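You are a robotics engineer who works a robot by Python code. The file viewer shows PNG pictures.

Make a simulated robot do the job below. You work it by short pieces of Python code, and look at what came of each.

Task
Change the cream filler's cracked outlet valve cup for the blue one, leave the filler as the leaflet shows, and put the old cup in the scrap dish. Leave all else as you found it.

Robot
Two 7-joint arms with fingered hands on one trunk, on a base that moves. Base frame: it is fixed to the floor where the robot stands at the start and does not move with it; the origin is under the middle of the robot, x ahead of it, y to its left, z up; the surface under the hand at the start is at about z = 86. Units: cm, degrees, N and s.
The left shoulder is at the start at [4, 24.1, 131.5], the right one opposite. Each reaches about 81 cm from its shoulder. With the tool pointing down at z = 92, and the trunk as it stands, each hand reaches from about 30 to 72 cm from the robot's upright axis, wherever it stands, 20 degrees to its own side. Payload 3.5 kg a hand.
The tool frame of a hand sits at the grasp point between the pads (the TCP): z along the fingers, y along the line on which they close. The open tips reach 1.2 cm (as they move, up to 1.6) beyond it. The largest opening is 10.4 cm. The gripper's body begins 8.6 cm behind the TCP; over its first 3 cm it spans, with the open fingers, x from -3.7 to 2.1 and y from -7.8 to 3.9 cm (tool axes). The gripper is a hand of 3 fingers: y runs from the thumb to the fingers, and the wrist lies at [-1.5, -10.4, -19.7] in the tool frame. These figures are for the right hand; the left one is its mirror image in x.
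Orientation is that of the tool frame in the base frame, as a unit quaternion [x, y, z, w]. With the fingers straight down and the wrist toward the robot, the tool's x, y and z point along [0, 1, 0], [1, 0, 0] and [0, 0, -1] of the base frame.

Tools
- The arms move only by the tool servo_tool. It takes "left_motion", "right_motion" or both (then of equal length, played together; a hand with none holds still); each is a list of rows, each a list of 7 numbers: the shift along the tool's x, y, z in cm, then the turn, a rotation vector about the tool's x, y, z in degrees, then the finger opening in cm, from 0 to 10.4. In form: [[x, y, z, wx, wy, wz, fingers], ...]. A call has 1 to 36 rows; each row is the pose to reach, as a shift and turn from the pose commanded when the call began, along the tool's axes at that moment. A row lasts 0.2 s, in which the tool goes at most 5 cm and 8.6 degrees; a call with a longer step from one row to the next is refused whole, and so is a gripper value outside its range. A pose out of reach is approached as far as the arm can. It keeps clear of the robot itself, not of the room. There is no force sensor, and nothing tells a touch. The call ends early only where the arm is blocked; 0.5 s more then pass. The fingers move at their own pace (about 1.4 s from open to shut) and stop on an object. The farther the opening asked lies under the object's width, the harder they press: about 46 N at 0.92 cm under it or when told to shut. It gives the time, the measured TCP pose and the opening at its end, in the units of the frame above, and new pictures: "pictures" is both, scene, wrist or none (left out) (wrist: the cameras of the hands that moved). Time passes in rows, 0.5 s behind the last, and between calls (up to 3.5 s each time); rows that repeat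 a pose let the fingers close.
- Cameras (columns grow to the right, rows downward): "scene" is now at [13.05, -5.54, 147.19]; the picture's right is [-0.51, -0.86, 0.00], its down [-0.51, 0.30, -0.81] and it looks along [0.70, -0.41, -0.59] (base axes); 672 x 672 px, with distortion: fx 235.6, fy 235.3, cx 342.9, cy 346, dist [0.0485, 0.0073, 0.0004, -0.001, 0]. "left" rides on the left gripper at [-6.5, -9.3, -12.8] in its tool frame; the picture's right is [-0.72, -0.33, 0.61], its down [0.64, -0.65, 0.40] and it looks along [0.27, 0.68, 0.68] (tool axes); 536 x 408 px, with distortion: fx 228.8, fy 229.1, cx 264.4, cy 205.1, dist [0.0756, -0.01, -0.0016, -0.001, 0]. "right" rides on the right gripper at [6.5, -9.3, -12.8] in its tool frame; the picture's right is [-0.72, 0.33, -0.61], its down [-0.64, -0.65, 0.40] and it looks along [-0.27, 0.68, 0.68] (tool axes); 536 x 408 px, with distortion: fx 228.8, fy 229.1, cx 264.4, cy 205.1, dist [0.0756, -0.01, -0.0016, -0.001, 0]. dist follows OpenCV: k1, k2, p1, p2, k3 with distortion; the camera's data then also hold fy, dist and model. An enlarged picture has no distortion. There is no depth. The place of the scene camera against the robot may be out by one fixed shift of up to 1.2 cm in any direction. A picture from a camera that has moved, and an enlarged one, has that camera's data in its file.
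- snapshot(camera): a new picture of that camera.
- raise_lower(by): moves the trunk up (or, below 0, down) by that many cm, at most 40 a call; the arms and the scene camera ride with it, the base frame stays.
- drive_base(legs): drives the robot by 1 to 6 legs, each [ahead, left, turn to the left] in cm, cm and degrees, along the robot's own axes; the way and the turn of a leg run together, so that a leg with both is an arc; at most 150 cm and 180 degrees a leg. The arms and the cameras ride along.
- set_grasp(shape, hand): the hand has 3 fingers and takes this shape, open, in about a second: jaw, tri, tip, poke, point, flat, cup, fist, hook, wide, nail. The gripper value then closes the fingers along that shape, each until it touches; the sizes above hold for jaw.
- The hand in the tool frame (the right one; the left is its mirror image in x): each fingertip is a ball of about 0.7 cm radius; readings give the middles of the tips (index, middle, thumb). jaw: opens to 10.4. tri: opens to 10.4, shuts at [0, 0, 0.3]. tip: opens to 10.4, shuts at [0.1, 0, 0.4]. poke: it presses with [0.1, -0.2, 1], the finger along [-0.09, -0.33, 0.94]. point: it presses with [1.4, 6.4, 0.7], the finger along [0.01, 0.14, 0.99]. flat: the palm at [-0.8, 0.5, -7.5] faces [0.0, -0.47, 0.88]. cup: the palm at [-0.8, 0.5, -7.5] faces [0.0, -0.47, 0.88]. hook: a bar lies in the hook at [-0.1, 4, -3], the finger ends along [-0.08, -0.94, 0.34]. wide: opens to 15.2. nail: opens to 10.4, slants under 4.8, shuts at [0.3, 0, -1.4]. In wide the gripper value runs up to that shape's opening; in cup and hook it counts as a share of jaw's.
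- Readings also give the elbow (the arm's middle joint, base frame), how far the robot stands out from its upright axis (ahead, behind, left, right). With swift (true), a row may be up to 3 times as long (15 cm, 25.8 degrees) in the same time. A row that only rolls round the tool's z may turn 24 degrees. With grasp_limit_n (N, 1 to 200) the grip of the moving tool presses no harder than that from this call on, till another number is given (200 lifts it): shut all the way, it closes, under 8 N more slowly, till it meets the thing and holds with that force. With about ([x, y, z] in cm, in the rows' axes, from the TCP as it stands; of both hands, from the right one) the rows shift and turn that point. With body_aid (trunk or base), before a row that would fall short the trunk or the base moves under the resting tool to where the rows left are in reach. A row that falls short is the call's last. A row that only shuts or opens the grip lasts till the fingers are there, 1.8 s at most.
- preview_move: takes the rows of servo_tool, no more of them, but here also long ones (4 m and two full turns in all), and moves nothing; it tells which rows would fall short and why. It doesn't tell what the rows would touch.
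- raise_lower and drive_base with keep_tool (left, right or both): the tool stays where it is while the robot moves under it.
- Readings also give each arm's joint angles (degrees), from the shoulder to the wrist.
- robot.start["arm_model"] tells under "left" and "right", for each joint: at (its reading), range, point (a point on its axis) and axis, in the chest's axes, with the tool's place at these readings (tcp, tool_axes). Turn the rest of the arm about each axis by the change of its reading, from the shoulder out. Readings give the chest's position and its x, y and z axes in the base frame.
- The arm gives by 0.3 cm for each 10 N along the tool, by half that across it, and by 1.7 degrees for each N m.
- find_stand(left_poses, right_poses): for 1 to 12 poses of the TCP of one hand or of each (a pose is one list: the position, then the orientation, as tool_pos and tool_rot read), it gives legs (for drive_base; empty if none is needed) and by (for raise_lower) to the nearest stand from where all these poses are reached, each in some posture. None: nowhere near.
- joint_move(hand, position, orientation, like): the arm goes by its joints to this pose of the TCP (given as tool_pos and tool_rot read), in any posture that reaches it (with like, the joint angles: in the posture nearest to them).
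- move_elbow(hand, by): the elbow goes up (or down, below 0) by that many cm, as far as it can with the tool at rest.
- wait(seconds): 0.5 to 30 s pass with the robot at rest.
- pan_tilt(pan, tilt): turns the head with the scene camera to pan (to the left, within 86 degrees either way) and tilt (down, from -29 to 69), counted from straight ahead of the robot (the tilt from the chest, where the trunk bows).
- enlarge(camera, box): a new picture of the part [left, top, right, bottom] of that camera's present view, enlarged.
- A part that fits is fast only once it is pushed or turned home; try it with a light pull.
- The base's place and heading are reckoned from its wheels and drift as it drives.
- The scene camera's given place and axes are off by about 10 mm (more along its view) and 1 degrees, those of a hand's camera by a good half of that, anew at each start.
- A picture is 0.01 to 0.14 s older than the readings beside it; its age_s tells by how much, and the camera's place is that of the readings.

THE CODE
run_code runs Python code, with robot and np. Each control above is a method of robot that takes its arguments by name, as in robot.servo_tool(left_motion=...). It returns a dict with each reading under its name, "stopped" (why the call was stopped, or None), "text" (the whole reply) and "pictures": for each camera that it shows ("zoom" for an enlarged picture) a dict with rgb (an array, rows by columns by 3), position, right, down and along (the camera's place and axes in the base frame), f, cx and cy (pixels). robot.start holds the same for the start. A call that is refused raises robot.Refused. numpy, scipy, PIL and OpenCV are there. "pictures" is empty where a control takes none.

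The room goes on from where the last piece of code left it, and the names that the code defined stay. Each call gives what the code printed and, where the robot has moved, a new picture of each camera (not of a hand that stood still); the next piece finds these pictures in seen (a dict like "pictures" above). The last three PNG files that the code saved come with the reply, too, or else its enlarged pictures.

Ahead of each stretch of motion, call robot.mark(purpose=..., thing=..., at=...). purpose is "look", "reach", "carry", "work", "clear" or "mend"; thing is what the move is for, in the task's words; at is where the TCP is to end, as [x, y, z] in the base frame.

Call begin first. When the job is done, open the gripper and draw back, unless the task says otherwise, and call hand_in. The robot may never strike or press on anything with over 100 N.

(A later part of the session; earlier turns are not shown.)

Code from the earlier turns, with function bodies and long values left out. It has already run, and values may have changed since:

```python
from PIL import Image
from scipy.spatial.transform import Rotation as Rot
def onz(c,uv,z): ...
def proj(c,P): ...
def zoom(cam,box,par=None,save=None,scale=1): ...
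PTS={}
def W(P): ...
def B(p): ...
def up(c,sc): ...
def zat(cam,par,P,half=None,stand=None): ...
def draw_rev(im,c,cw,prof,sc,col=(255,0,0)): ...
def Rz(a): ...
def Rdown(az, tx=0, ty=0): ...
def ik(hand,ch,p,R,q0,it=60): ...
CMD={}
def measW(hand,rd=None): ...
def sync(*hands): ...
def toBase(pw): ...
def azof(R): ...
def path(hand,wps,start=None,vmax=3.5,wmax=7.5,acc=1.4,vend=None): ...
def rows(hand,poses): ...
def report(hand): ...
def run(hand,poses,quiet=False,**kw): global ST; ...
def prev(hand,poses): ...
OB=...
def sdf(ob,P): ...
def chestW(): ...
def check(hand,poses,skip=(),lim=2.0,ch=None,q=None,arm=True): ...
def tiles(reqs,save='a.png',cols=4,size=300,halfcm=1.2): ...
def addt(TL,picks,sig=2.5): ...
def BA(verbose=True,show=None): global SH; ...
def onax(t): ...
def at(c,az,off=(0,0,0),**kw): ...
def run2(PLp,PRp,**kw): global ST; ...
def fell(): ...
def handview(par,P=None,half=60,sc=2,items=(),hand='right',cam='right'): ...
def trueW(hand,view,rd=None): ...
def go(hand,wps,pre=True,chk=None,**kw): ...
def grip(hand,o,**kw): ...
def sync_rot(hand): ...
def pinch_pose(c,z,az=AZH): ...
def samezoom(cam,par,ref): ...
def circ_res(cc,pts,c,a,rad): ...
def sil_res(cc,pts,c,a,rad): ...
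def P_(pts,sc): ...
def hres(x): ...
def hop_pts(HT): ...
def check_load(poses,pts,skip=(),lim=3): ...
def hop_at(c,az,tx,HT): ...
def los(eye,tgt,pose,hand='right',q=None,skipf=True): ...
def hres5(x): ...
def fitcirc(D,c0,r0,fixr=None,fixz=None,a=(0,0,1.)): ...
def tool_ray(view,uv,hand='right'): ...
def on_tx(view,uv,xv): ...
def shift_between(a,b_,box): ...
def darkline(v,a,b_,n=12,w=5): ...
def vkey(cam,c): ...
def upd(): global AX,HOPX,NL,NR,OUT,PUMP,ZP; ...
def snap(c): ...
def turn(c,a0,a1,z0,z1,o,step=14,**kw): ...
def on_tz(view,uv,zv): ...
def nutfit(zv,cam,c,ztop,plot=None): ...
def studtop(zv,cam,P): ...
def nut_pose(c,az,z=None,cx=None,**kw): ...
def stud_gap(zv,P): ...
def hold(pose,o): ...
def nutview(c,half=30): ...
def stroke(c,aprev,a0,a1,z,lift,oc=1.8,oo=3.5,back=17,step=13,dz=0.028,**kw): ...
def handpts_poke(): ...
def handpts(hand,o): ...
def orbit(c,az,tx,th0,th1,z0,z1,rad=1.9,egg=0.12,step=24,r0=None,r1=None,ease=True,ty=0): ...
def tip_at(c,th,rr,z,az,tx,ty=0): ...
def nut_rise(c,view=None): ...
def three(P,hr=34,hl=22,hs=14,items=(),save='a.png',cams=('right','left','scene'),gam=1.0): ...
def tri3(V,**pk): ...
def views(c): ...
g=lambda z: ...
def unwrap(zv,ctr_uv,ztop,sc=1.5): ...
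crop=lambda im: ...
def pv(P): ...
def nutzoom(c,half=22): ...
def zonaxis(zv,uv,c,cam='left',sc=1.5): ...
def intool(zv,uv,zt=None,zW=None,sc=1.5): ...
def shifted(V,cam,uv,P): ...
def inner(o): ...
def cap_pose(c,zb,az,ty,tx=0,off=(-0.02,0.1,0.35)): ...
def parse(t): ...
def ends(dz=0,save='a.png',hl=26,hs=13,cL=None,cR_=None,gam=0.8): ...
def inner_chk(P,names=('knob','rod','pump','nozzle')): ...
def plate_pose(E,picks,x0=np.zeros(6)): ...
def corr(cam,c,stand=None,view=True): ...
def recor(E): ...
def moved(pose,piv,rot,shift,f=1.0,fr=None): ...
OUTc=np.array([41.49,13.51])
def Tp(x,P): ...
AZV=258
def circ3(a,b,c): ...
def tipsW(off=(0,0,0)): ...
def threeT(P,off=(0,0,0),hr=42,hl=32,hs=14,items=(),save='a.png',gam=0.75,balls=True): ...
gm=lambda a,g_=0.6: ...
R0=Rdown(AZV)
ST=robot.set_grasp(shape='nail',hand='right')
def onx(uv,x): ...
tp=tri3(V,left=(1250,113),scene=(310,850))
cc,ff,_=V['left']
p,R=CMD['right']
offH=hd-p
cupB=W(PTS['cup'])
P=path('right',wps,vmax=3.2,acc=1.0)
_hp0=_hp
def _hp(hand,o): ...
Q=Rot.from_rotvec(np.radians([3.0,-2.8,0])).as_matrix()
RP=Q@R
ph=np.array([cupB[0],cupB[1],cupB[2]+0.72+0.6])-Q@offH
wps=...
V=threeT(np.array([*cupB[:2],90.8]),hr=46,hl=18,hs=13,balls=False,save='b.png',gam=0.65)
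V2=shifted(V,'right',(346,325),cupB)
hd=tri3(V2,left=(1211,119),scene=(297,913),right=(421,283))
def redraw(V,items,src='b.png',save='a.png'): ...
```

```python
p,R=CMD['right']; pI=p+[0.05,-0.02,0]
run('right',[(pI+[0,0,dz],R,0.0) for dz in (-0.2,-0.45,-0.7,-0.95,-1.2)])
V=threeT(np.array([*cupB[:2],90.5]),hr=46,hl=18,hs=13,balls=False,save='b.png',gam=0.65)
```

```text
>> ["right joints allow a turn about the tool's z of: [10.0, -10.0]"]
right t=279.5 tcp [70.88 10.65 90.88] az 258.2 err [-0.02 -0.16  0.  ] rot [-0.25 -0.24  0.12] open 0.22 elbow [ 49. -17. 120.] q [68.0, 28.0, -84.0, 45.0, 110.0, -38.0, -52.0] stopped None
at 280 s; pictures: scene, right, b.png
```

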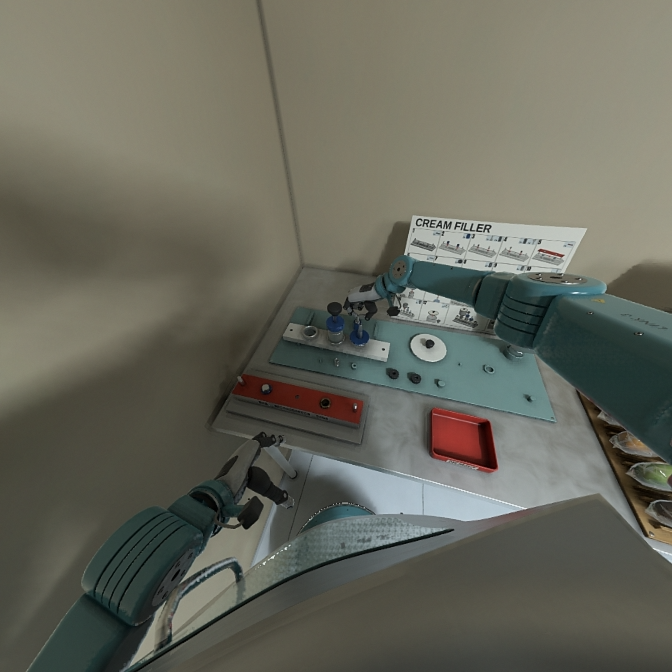

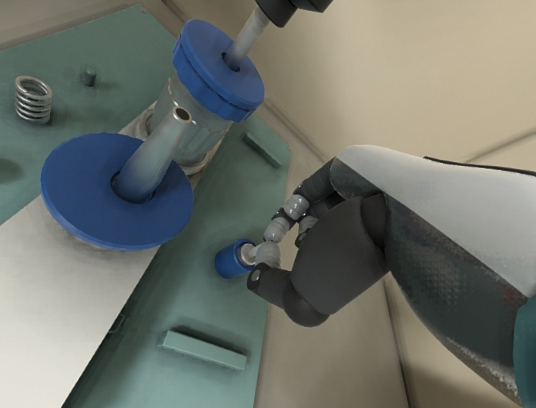

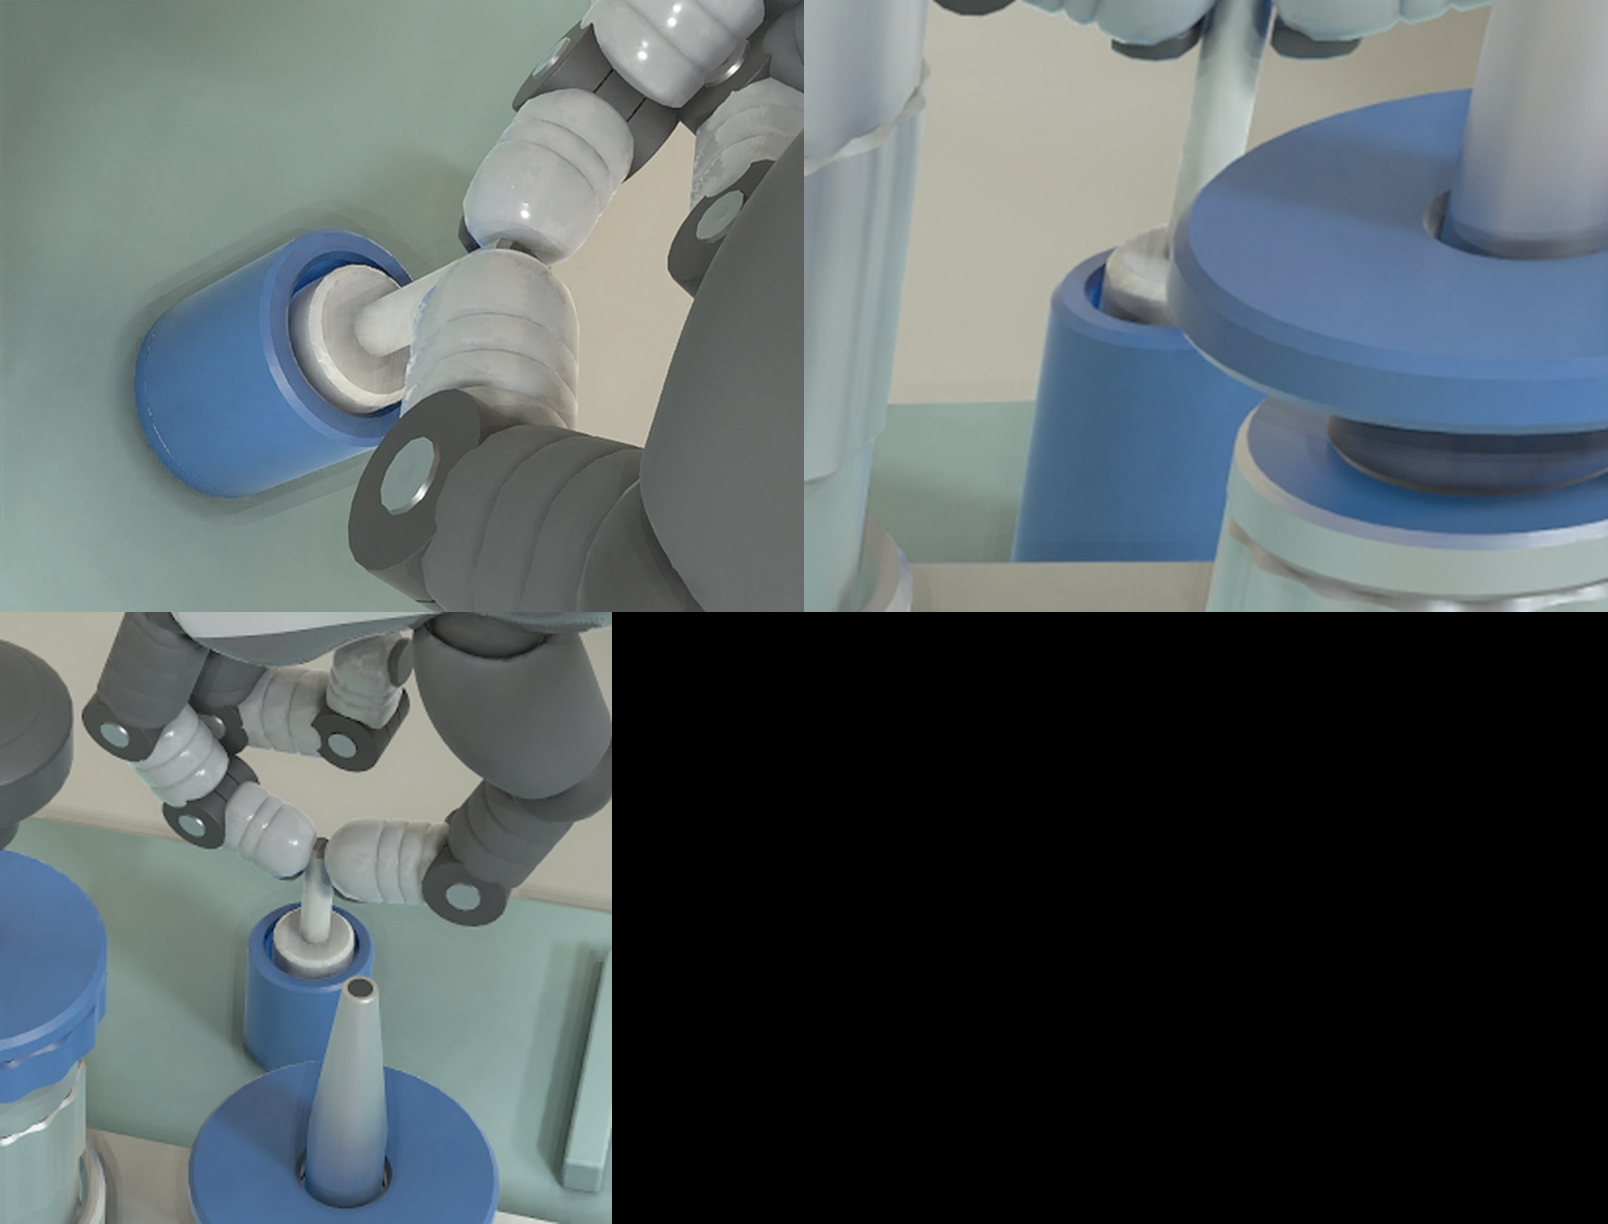

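```python
pI=pI+[-0.02,0.07,0]
run('right',[(pI+[0,0,dz],R,0.0) for dz in (-1.55,-2.0,-2.45,-2.75,-2.85)],quiet=True)
robot.mark(purpose='clear',thing='outlet poppet',at=toBase(pI+[0,0,0]))
run('right',[(pI+[0,0,-2.85],R,1.6)])
V=threeT(np.array([*cupB[:2],90.0]),hr=46,hl=18,hs=13,balls=False,save='b.png',gam=0.65)
```

```text
>> ["right joints allow a turn about the tool's z of: [10.0, -10.0]"]
>> ["right joints allow a turn about the tool's z of: [10.0, -10.0]"]
right t=282.3 tcp [70.88 10.83 89.28] az 258.2 err [-0.   -0.05  0.05] rot [-0.13 -0.23  0.09] open 1.56 elbow [ 49. -17. 119.] q [66.0, 26.0, -82.0, 41.0, 111.0, -38.0, -56.0] stopped None
at 282 s; pictures: scene, right, b.png
```

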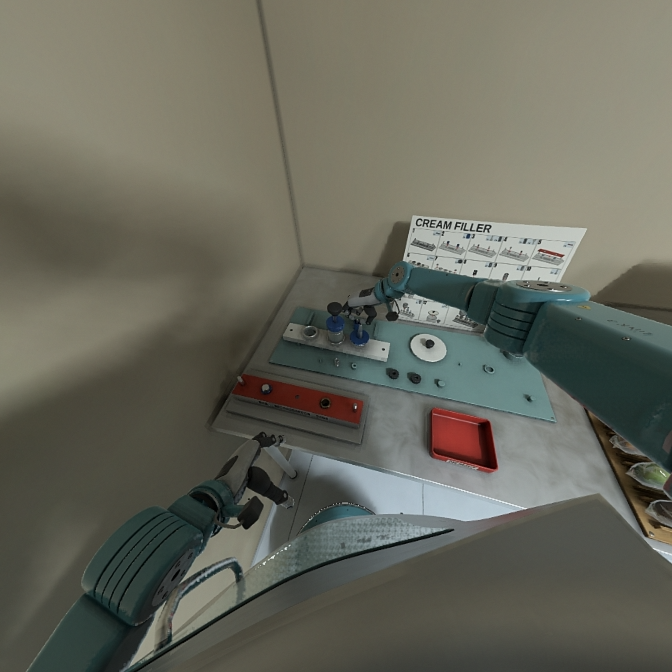

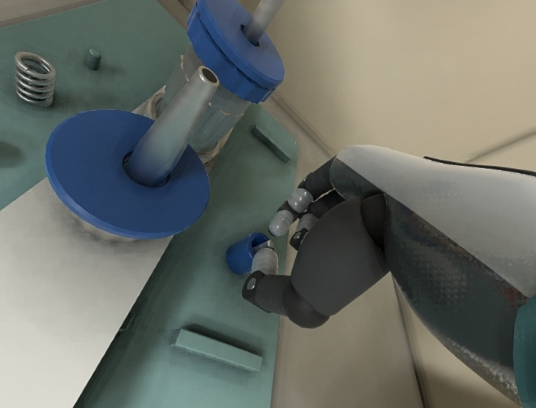

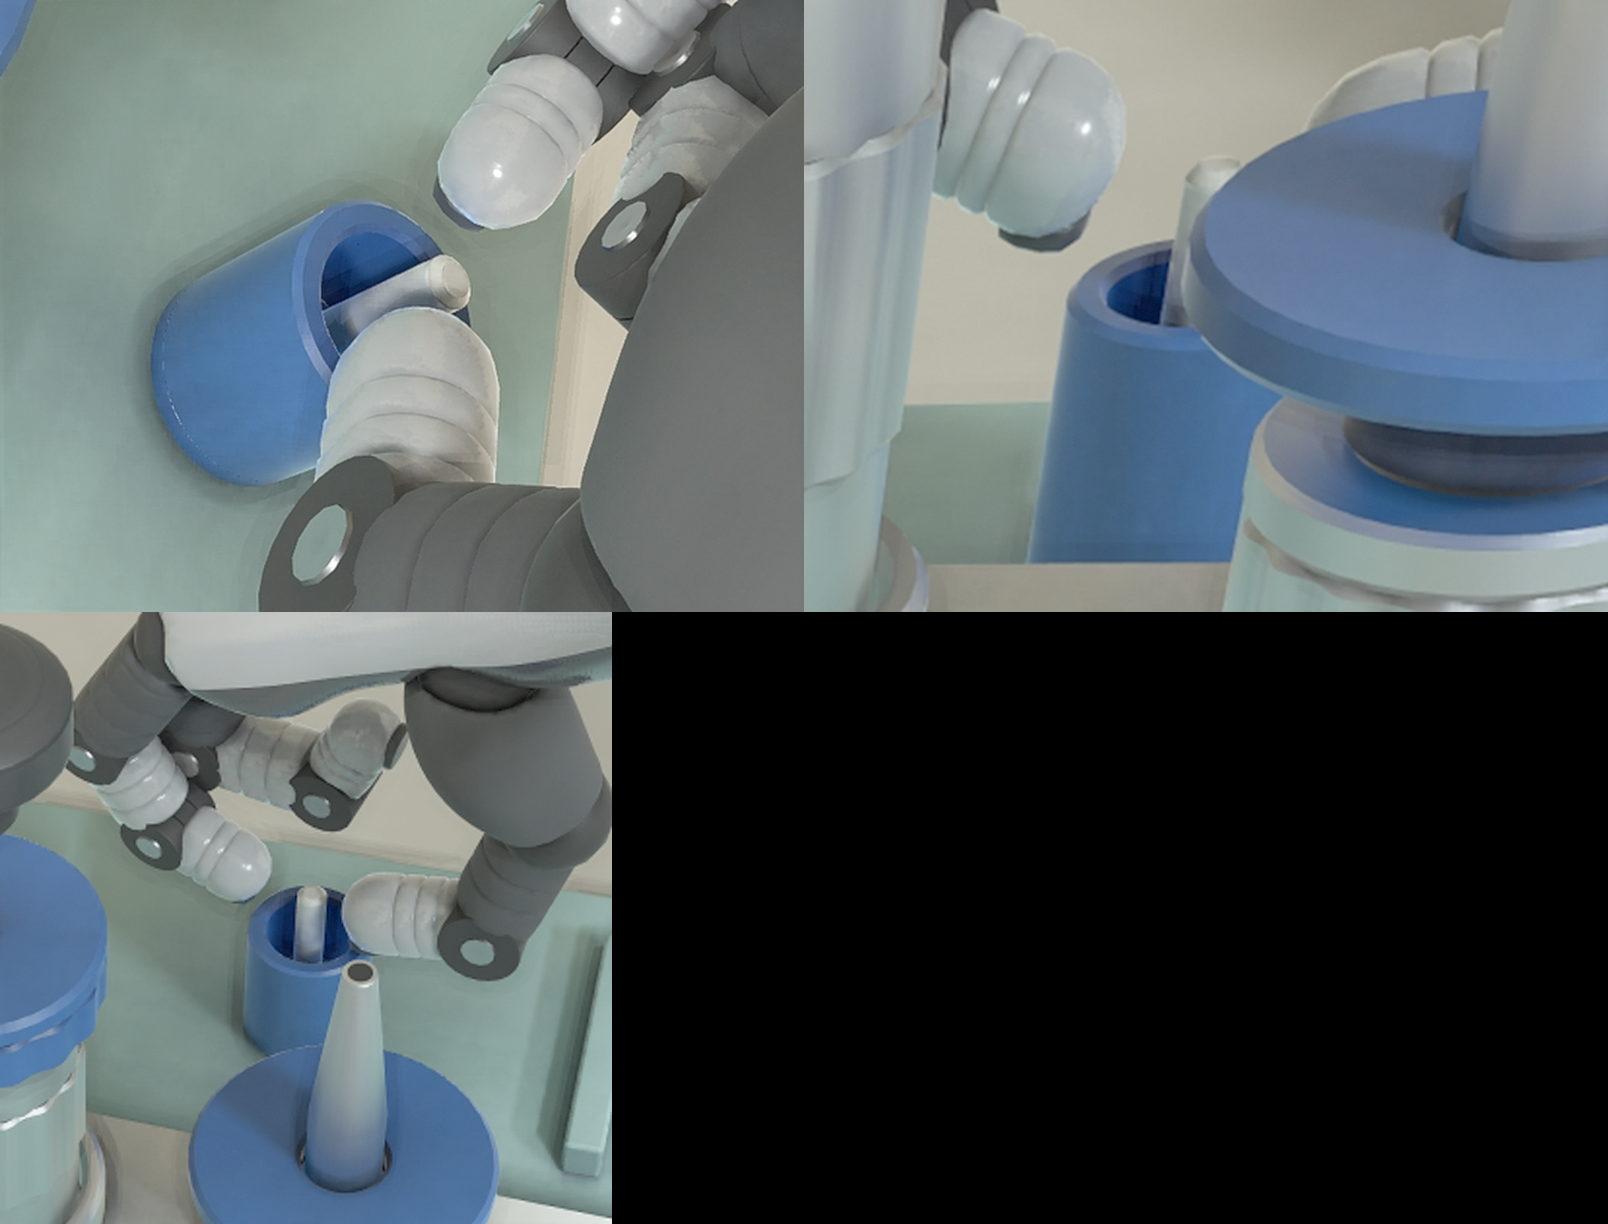

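```python
stB=tri3(V,left=(1216,165),scene=(312,894))
p,R=CMD['right']; oc=np.array([41.45,13.43]); pO=np.array([oc[0]+0.31,oc[1]-0.03,91.7])
robot.mark(purpose='reach',thing='cracked outlet valve cup',at=toBase((pO[0],pO[1],90.2)))
wps=[dict(p=p+[0,0,3],b=1,v=1.5),dict(p=(70.3,9.5,99),b=3,o=2.5),dict(p=(65,7,100.6),b=3),dict(p=(55,7.5,100.6),b=5,R=R0,o=3.5),dict(p=pO+[1,0,3.5],b=3),dict(p=pO,v=1.5)]
go('right',wps,vmax=4.2,chk=())
print(ST['right_fingertips'])
V=threeT(np.array([*OUTc,91.9]),hr=46,hl=32,hs=15,balls=False,save='b.png')
```

```text
tri [70.56 10.74 90.79] [0.0, 0.0]
16 rows; clearances {'cupB': (0.95, 'thumb', 0), 'knob': (1.55, 'fing', 6), 'nutR': (0.49, 'thumb', 15), 'outcup': (1.25, 'fing', 15), 'body': (1.44, 'thumb', 15)} ik err 0.02 end q [66.0, 38.0, -100.0, 116.0, 32.0, -48.0, 47.0]
>> ["right joints allow a turn about the tool's z of: [130.0, -30.0]"]
right t=285.9 tcp [41.81 13.39 91.61] az 258.0 err [ 0.05 -0.01 -0.09] rot [-0.23 -0.02  0.03] open 3.32 elbow [ 49. -23. 120.] q [66.0, 38.0, -101.0, 116.0, 31.0, -47.0, 47.0] stopped None
[[0.18, 2.43, -1.27], [-0.87, -0.35, -4.65], [0.15, -2.44, -1.5]]
at 286 s; pictures: scene, right, b.png
```

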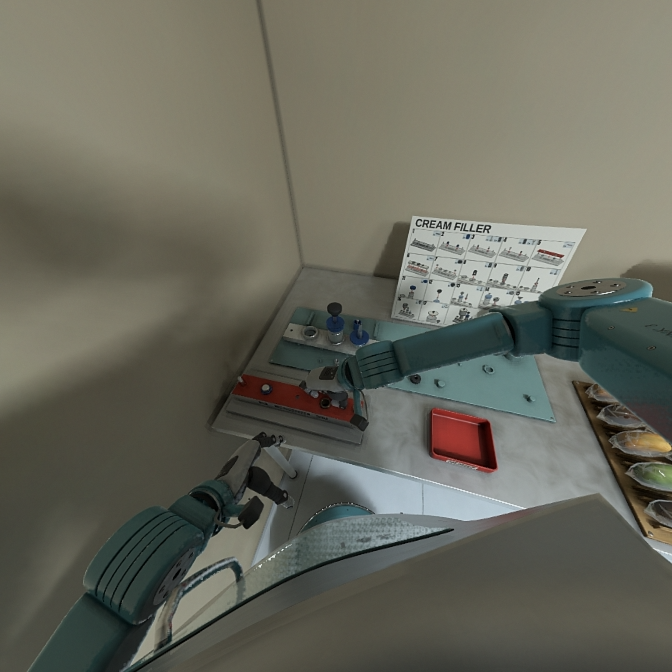

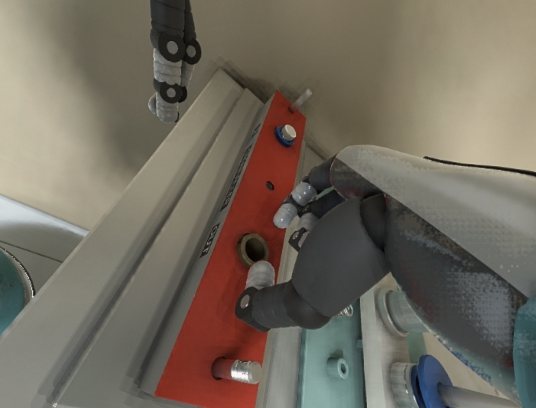

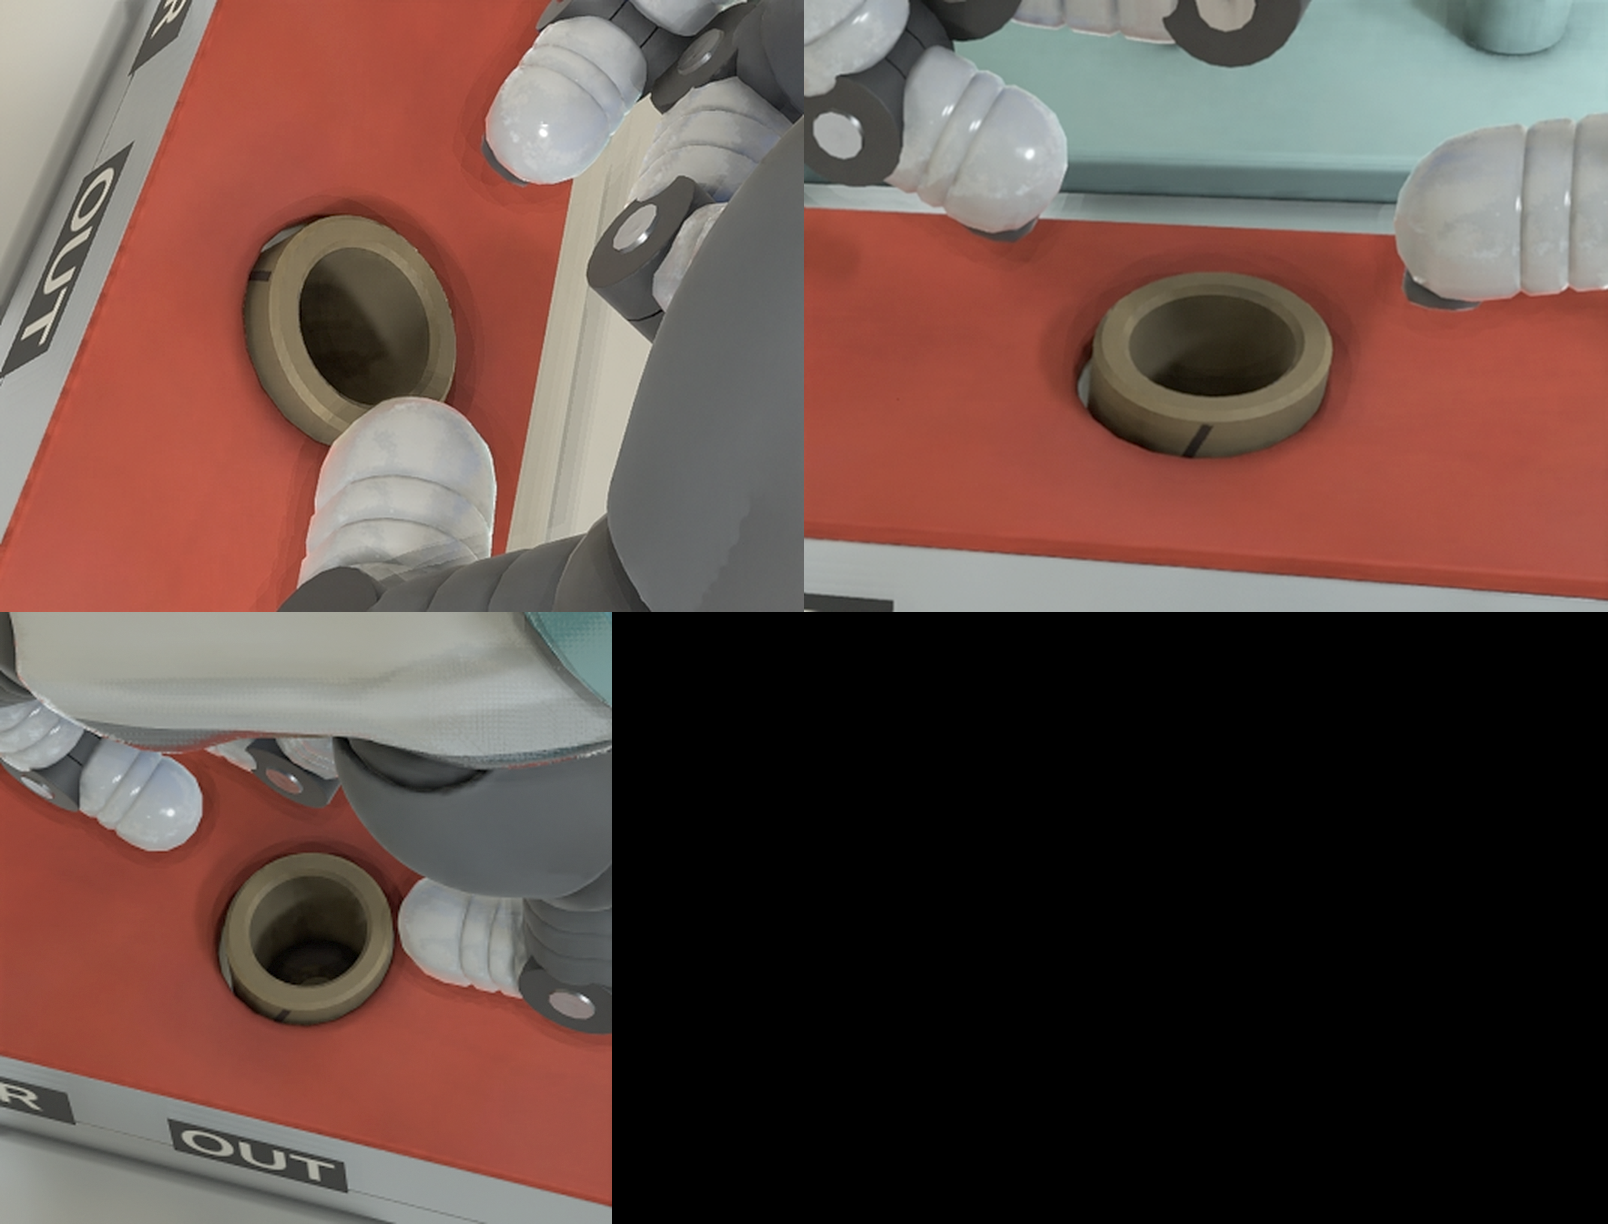

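```python
oc=tri3(V,left=(1213,342),scene=(310,928))
pi_=tri3(V,left=(1066,160),scene=(202,808)); pt=tri3(V,left=(1397,222),scene=(400,918)); print((pi_+pt)/2-oc)
cc,ff,_=V['left']; print('thumb nail bottom',onx((1440,309),pt[0]-0.3),'index bottom',onx((1003,241),pi_[0]-0.25))
V3=threeT(np.array([41,8.2,93.8]),hr=70,hl=50,hs=20,balls=False,save='b.png')
```

```text
tri [41.48 13.39 91.46] [0.01, 0.01]
tri [42.32 15.19 93.07] [0.0, 0.0]
tri [41.16 11.82 93.22] [0.01, 0.01]
[0.25 0.11 1.69]
thumb nail bottom [40.86 11.23 92.43] index bottom [42.07 15.79 92.24]
at 286 s; pictures: b.png
```

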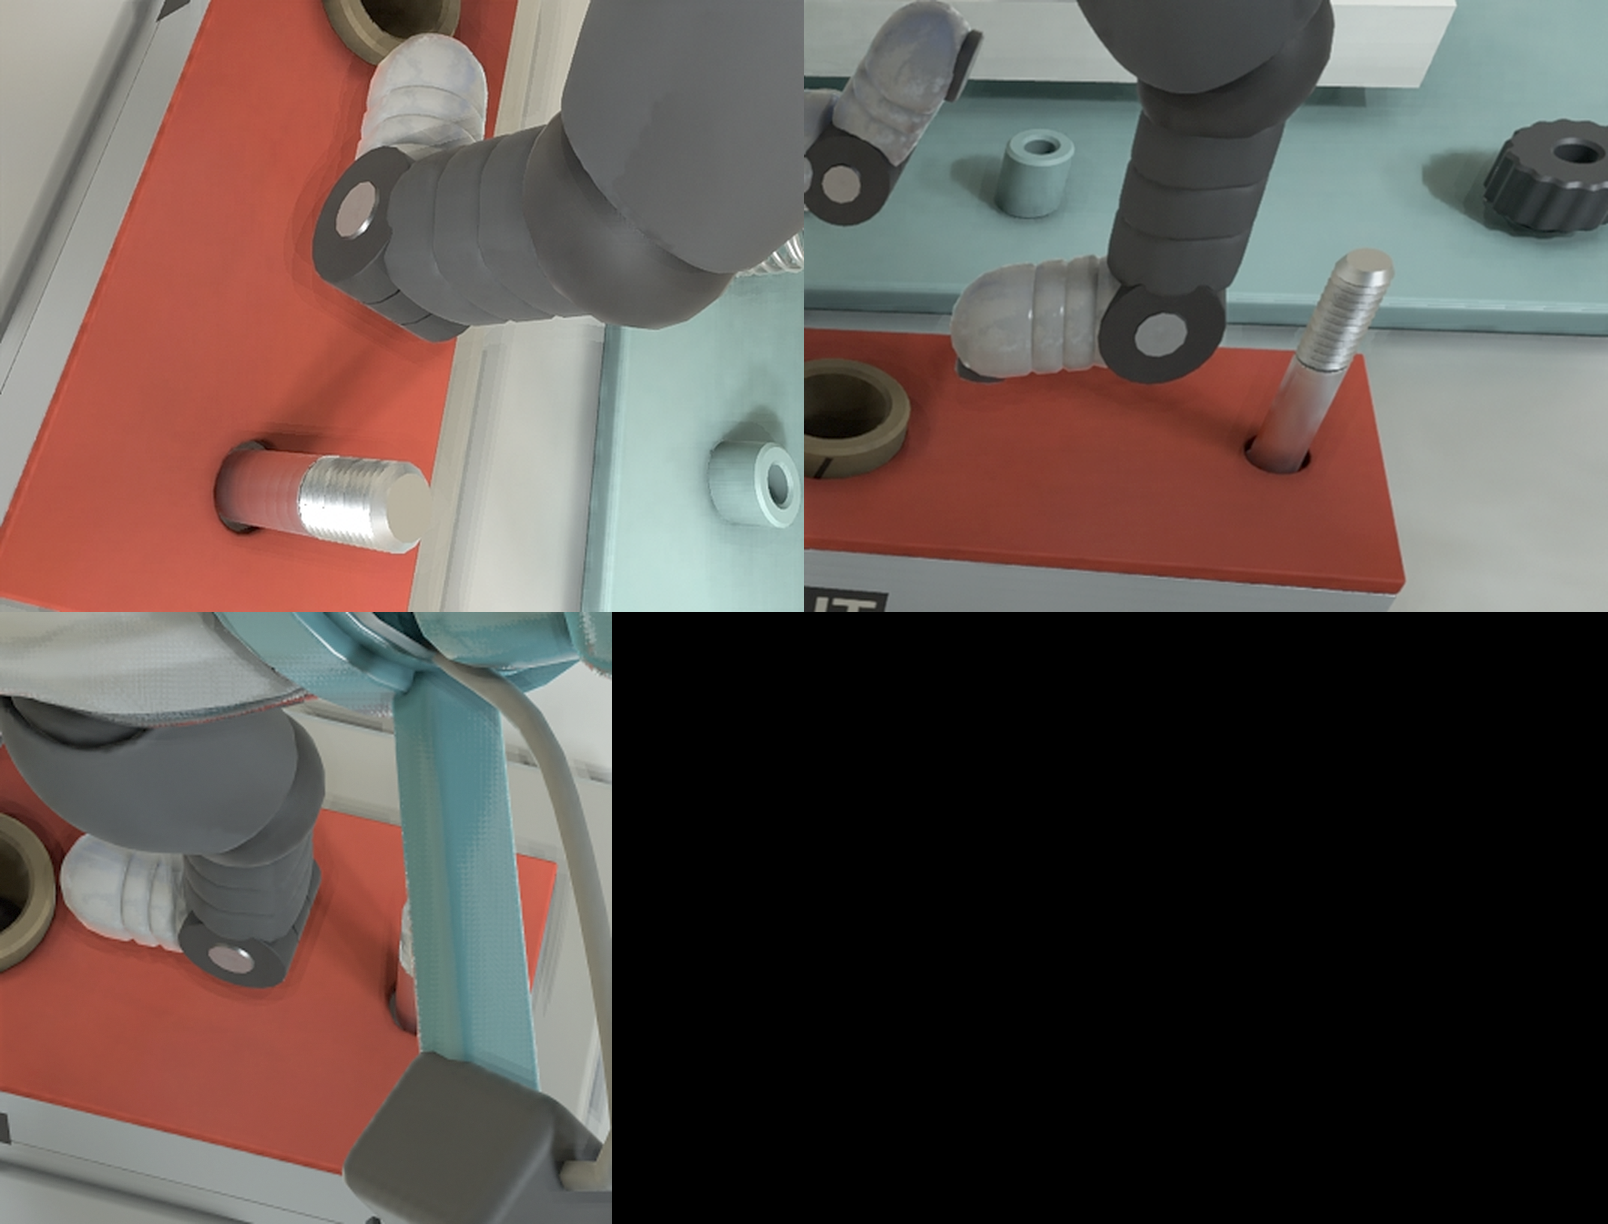

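```python
RO=Rdown(AZV,tx=-1.5); pO=np.array([41.76-0.2,13.40-0.06,90.32])
run('right',[(pO+[0,0,dz],RO,o) for dz,o in ((0.9,3.2),(0.35,3.2),(0.08,3.2),(0,3.2))]+[(pO,RO,1.4)],grasp_limit_n=8)
print(ST['right_fingertips'])
V=threeT(np.array([*OUTc,91.5]),hr=46,hl=28,hs=15,balls=False,save='b.png')
```

```text
>> ["right joints allow a turn about the tool's z of: [90.0, -30.0]"]
right t=288.4 tcp [41.5  13.35 90.27] az 258.0 err [-0.06  0.01 -0.05] rot [-0.13 -0.35  0.02] open 1.91 elbow [ 48. -23. 118.] q [63.0, 38.0, -100.0, 115.0, 27.0, -46.0, 48.0] stopped None
[[0.22, 1.71, -1.34], [-0.87, -0.34, -5.2], [0.28, -1.93, -1.52]]
at 288 s; pictures: scene, right, b.png
```

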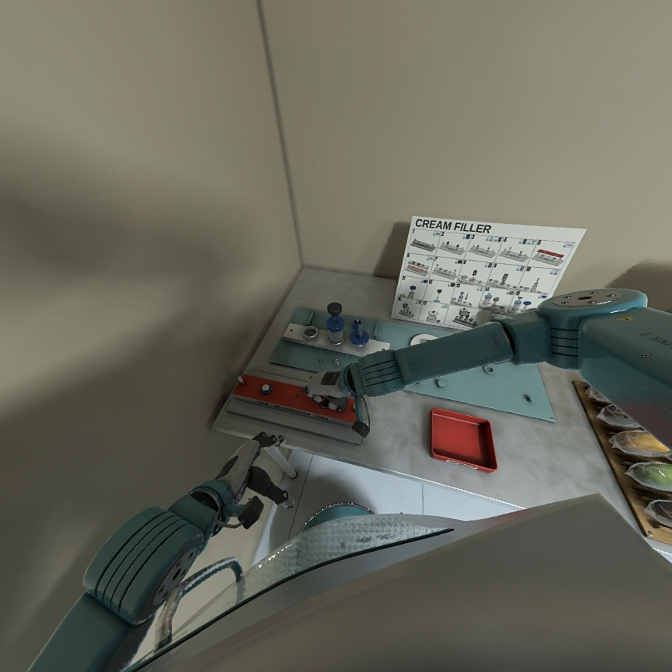

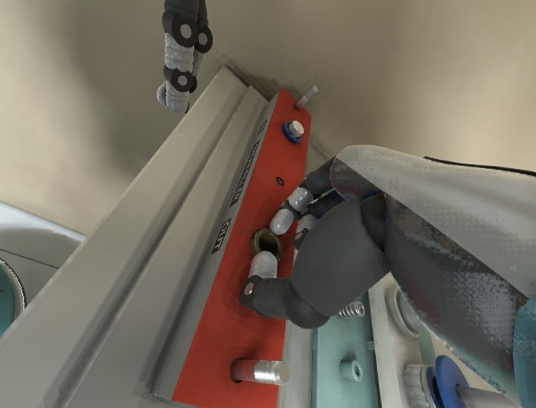

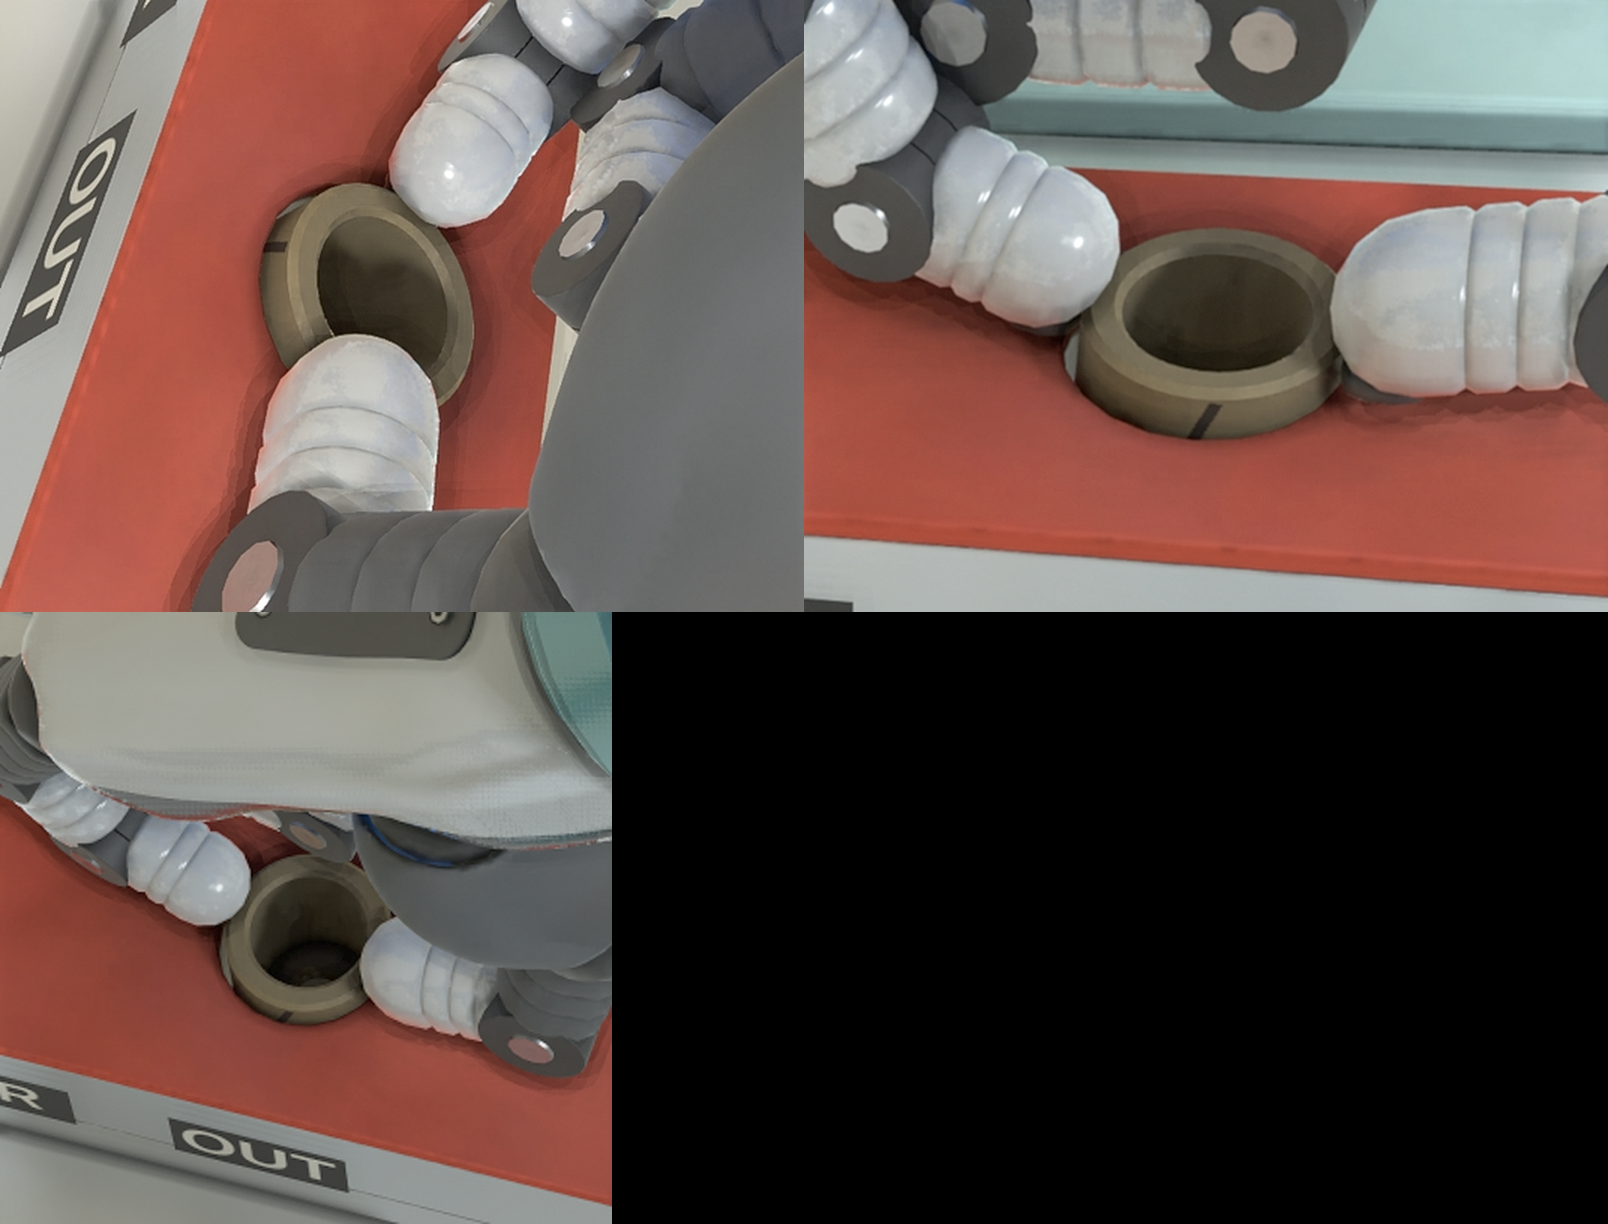

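```python
robot.mark(purpose='carry',thing='cracked outlet valve cup',at=toBase((43,-19,89)))
pO=pO+[0,0.06,0]
run('right',[(pO+[0,0,dz],RO,1.4) for dz in (0.15,0.45,0.85,1.3)])
print(ST['right_fingertips'])
V=threeT(np.array([*OUTc,92.0]),hr=46,hl=28,hs=15,balls=False,save='b.png')
S_=snap('scene'); zd=zoom('scene',[415,390,510,485],S_); Image.fromarray(up(zd,1.3)).save('a.png')
```

```text
>> ["right joints allow a turn about the tool's z of: [130.0, -30.0]"]
right t=289.5 tcp [41.52 13.44 91.5 ] az 258.0 err [-0.04  0.04 -0.12] rot [-0.13 -0.35  0.02] open 1.82 elbow [ 48. -23. 119.] q [65.0, 39.0, -100.0, 116.0, 28.0, -47.0, 48.0] stopped None
[[0.22, 1.71, -1.34], [-0.94, -0.3, -5.96], [0.28, -1.93, -1.52]]
at 290 s; pictures: scene, right, b.png, a.png
```

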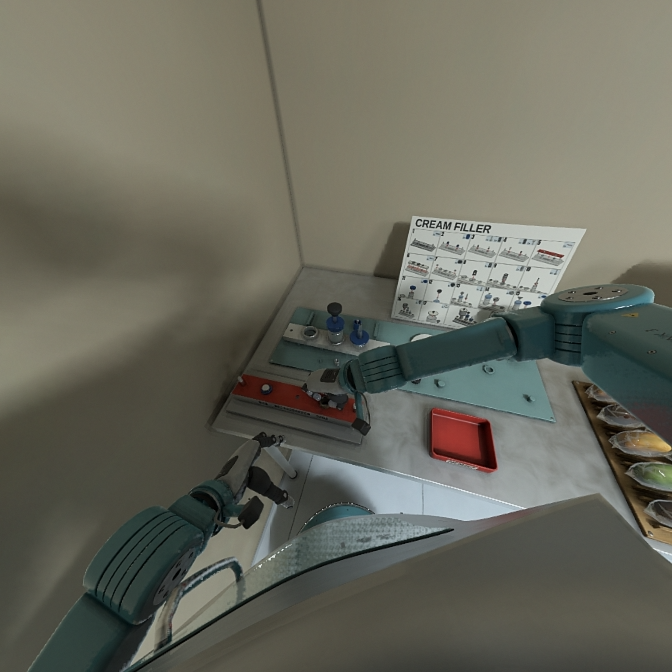

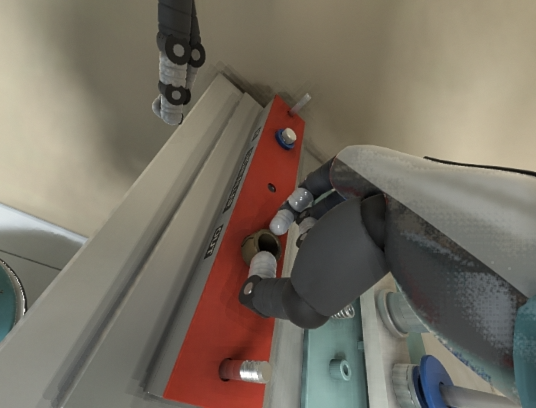

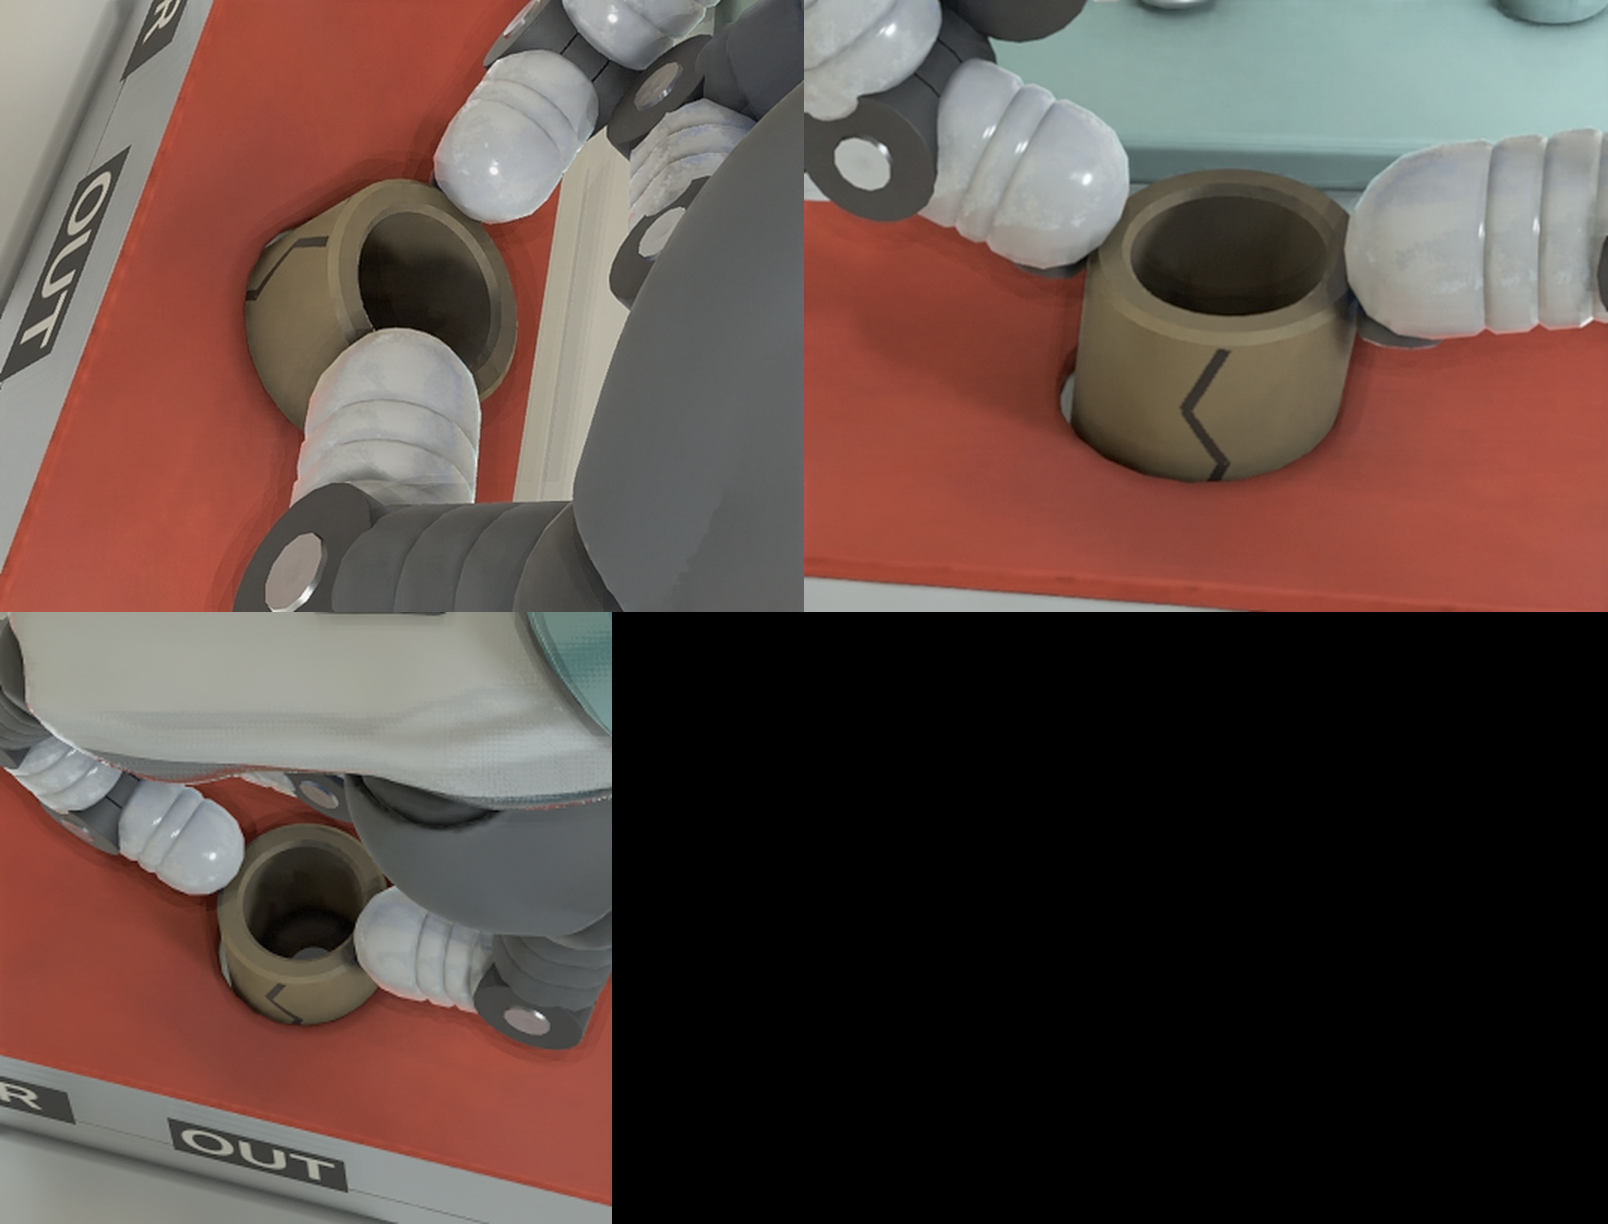

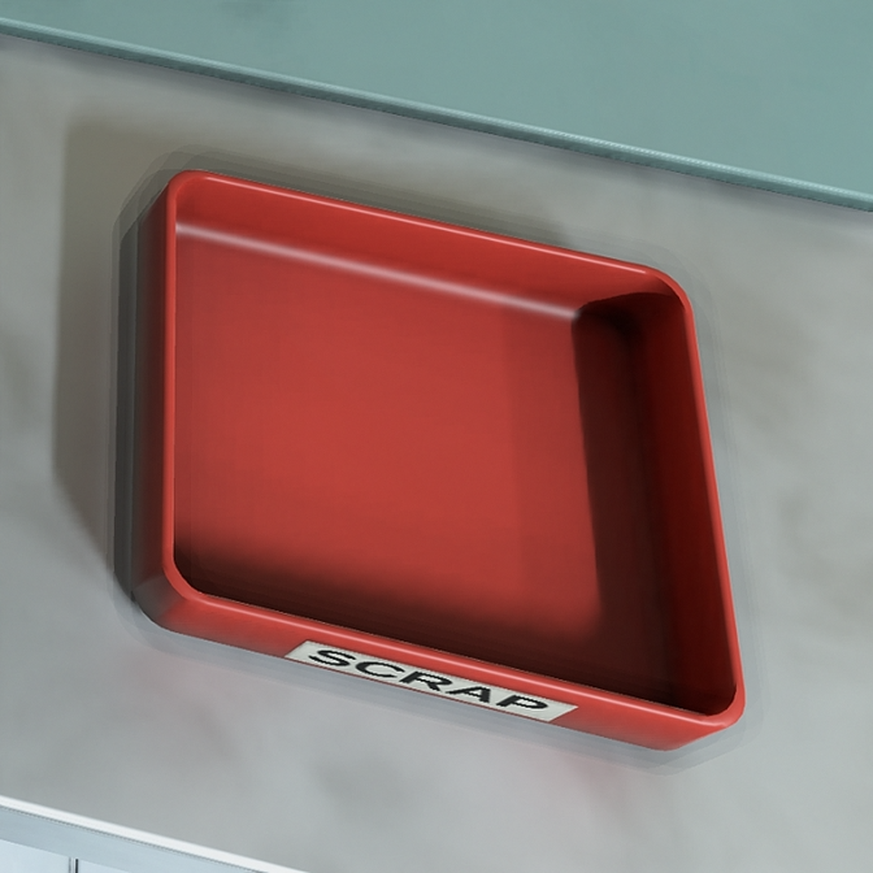

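```python
cd=corr('scene',zd); f_=lambda uv,z:W(onz(cd,P_(uv,1.3),B((0,0,z))[2]))
for z in (88.4,88.8,89.2): print(z,[np.round(f_(u,z)[:2],1).tolist() for u in ((168,166),(688,272),(750,738),(158,604))], 'rim front',f_((430,661),z)[:2],'base front',f_((415,688),86.3)[:2])
p,R=CMD['right']
for az in (230,250,270,290):
    for c in ((43,-18.5),(45,-17.5)):
        w=at((*c,88.3),az,tx=-1.5); print(az,c,end=' '); q=check('right',[(p+(w['p']+[0,0,6]-p)*t,w['R'],2.5) for t in np.linspace(0.2,1,6)]+[(w['p'],w['R'],2.5)],lim=0.01,skip=('dish','body','nutR','outcup'))
```

```text
88.4 [[47.2, -12.0], [47.1, -25.0], [36.0, -24.7], [36.1, -11.6]] rim front [ 36.11 -17.76] base front [ 36.06 -18.2 ]
88.8 [[47.0, -11.9], [46.9, -24.8], [35.8, -24.5], [35.9, -11.5]] rim front [ 35.99 -17.6 ] base front [ 36.06 -18.2 ]
89.2 [[46.8, -11.8], [46.7, -24.6], [35.7, -24.3], [35.8, -11.4]] rim front [ 35.87 -17.44] base front [ 36.06 -18.2 ]
230 (43, -18.5) 7 rows; clearances {} ik err 0.02 end q [48.0, 92.0, -112.0, 129.0, -29.0, -27.0, 96.0]
230 (45, -17.5) 7 rows; clearances {} ik err 0.02 end q [49.0, 90.0, -109.0, 127.0, -22.0, -25.0, 90.0]
250 (43, -18.5) 7 rows; clearances {} ik err 0.02 end q [81.0, 94.0, -139.0, 123.0, 2.0, -6.0, 50.0]
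250 (45, -17.5) 7 rows; clearances {} ik err 0.01 end q [63.0, 91.0, -118.0, 121.0, 11.0, -6.0, 44.0]
270 (43, -18.5) 7 rows; clearances {} ik err 0.02 end q [91.0, 92.0, -144.0, 118.0, 120.0, -14.0, -80.0]
270 (45, -17.5) 7 rows; clearances {} ik err 0.02 end q [92.0, 88.0, -143.0, 115.0, 125.0, -14.0, -82.0]
290 (43, -18.5) 7 rows; clearances {} ik err 0.02 end q [94.0, 85.0, -144.0, 112.0, 130.0, -28.0, -101.0]
290 (45, -17.5) 7 rows; clearances {} ik err 0.01 end q [94.0, 82.0, -143.0, 109.0, 135.0, -28.0, -102.0]
at 290 s; pictures: none, as the robot has not moved
```

```python
OB['dish']=('b',36,47.1,-24.9,-11.7,86,88.4)
RD=Rdown(224,tx=-1.5); pd=np.array([42.8,-17.6,86.55+2.3-0.68+0.25])
wps=[dict(p=p+[0,0.02,1.9],v=0.7,b=0.2),dict(p=p+[0.3,0,4.2],b=1.5,v=2),dict(p=(46,5,96.5),R=Rdown(240,tx=-1.5),b=4),dict(p=pd+[0.5,2,5],R=RD,b=3.5),dict(p=pd+[0,0,0.8],v=2,b=0.3),dict(p=pd,v=0.7)]
P=path('right',wps,vmax=4); cupP=np.array([[0.25+1.28*np.cos(a_),1.28*np.sin(a_),z_] for a_ in np.linspace(0,6.28,9) for z_ in (-1.2,1.65)])
check_load(P[4:],cupP,lim=3,skip=('outcup','dish'))
go('right',wps,vmax=4,chk=('outcup',))
S_=snap('scene'); R_=snap('right'); za_=zat('scene',S_,B((*pd[:2],88)),half=30); zr=zat('right',R_,B((*pd[:2],88)),half=70)
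Image.fromarray(np.hstack([gm(up(za_,612/672),0.75)[:612],gm(up(zr,1.5),0.75)])).save('a.png')
```

```text
load clearances {'nutR': (2.21, 1), 'table': (0.54, 12)}
17 rows; clearances {'nutR': (1.4, 'thumb', 0), 'body': (1.8, 'thumb', 0), 'dish': (0.61, 'thumb', 16)} ik err 0.01 end q [44.0, 89.0, -109.0, 132.0, -27.0, -35.0, 97.0]
>> ["right joints allow a turn about the tool's z of: [110.0, -20.0]"]
right t=293.4 tcp [ 42.72 -17.78  88.37] az 224.0 err [-0.08 -0.18 -0.05] rot [-0.36 -0.22  0.03] open 1.84 elbow [ 36. -45. 129.] q [41.0, 90.0, -106.0, 132.0, -27.0, -36.0, 97.0] stopped None
at 293 s; pictures: scene, right, a.png
```

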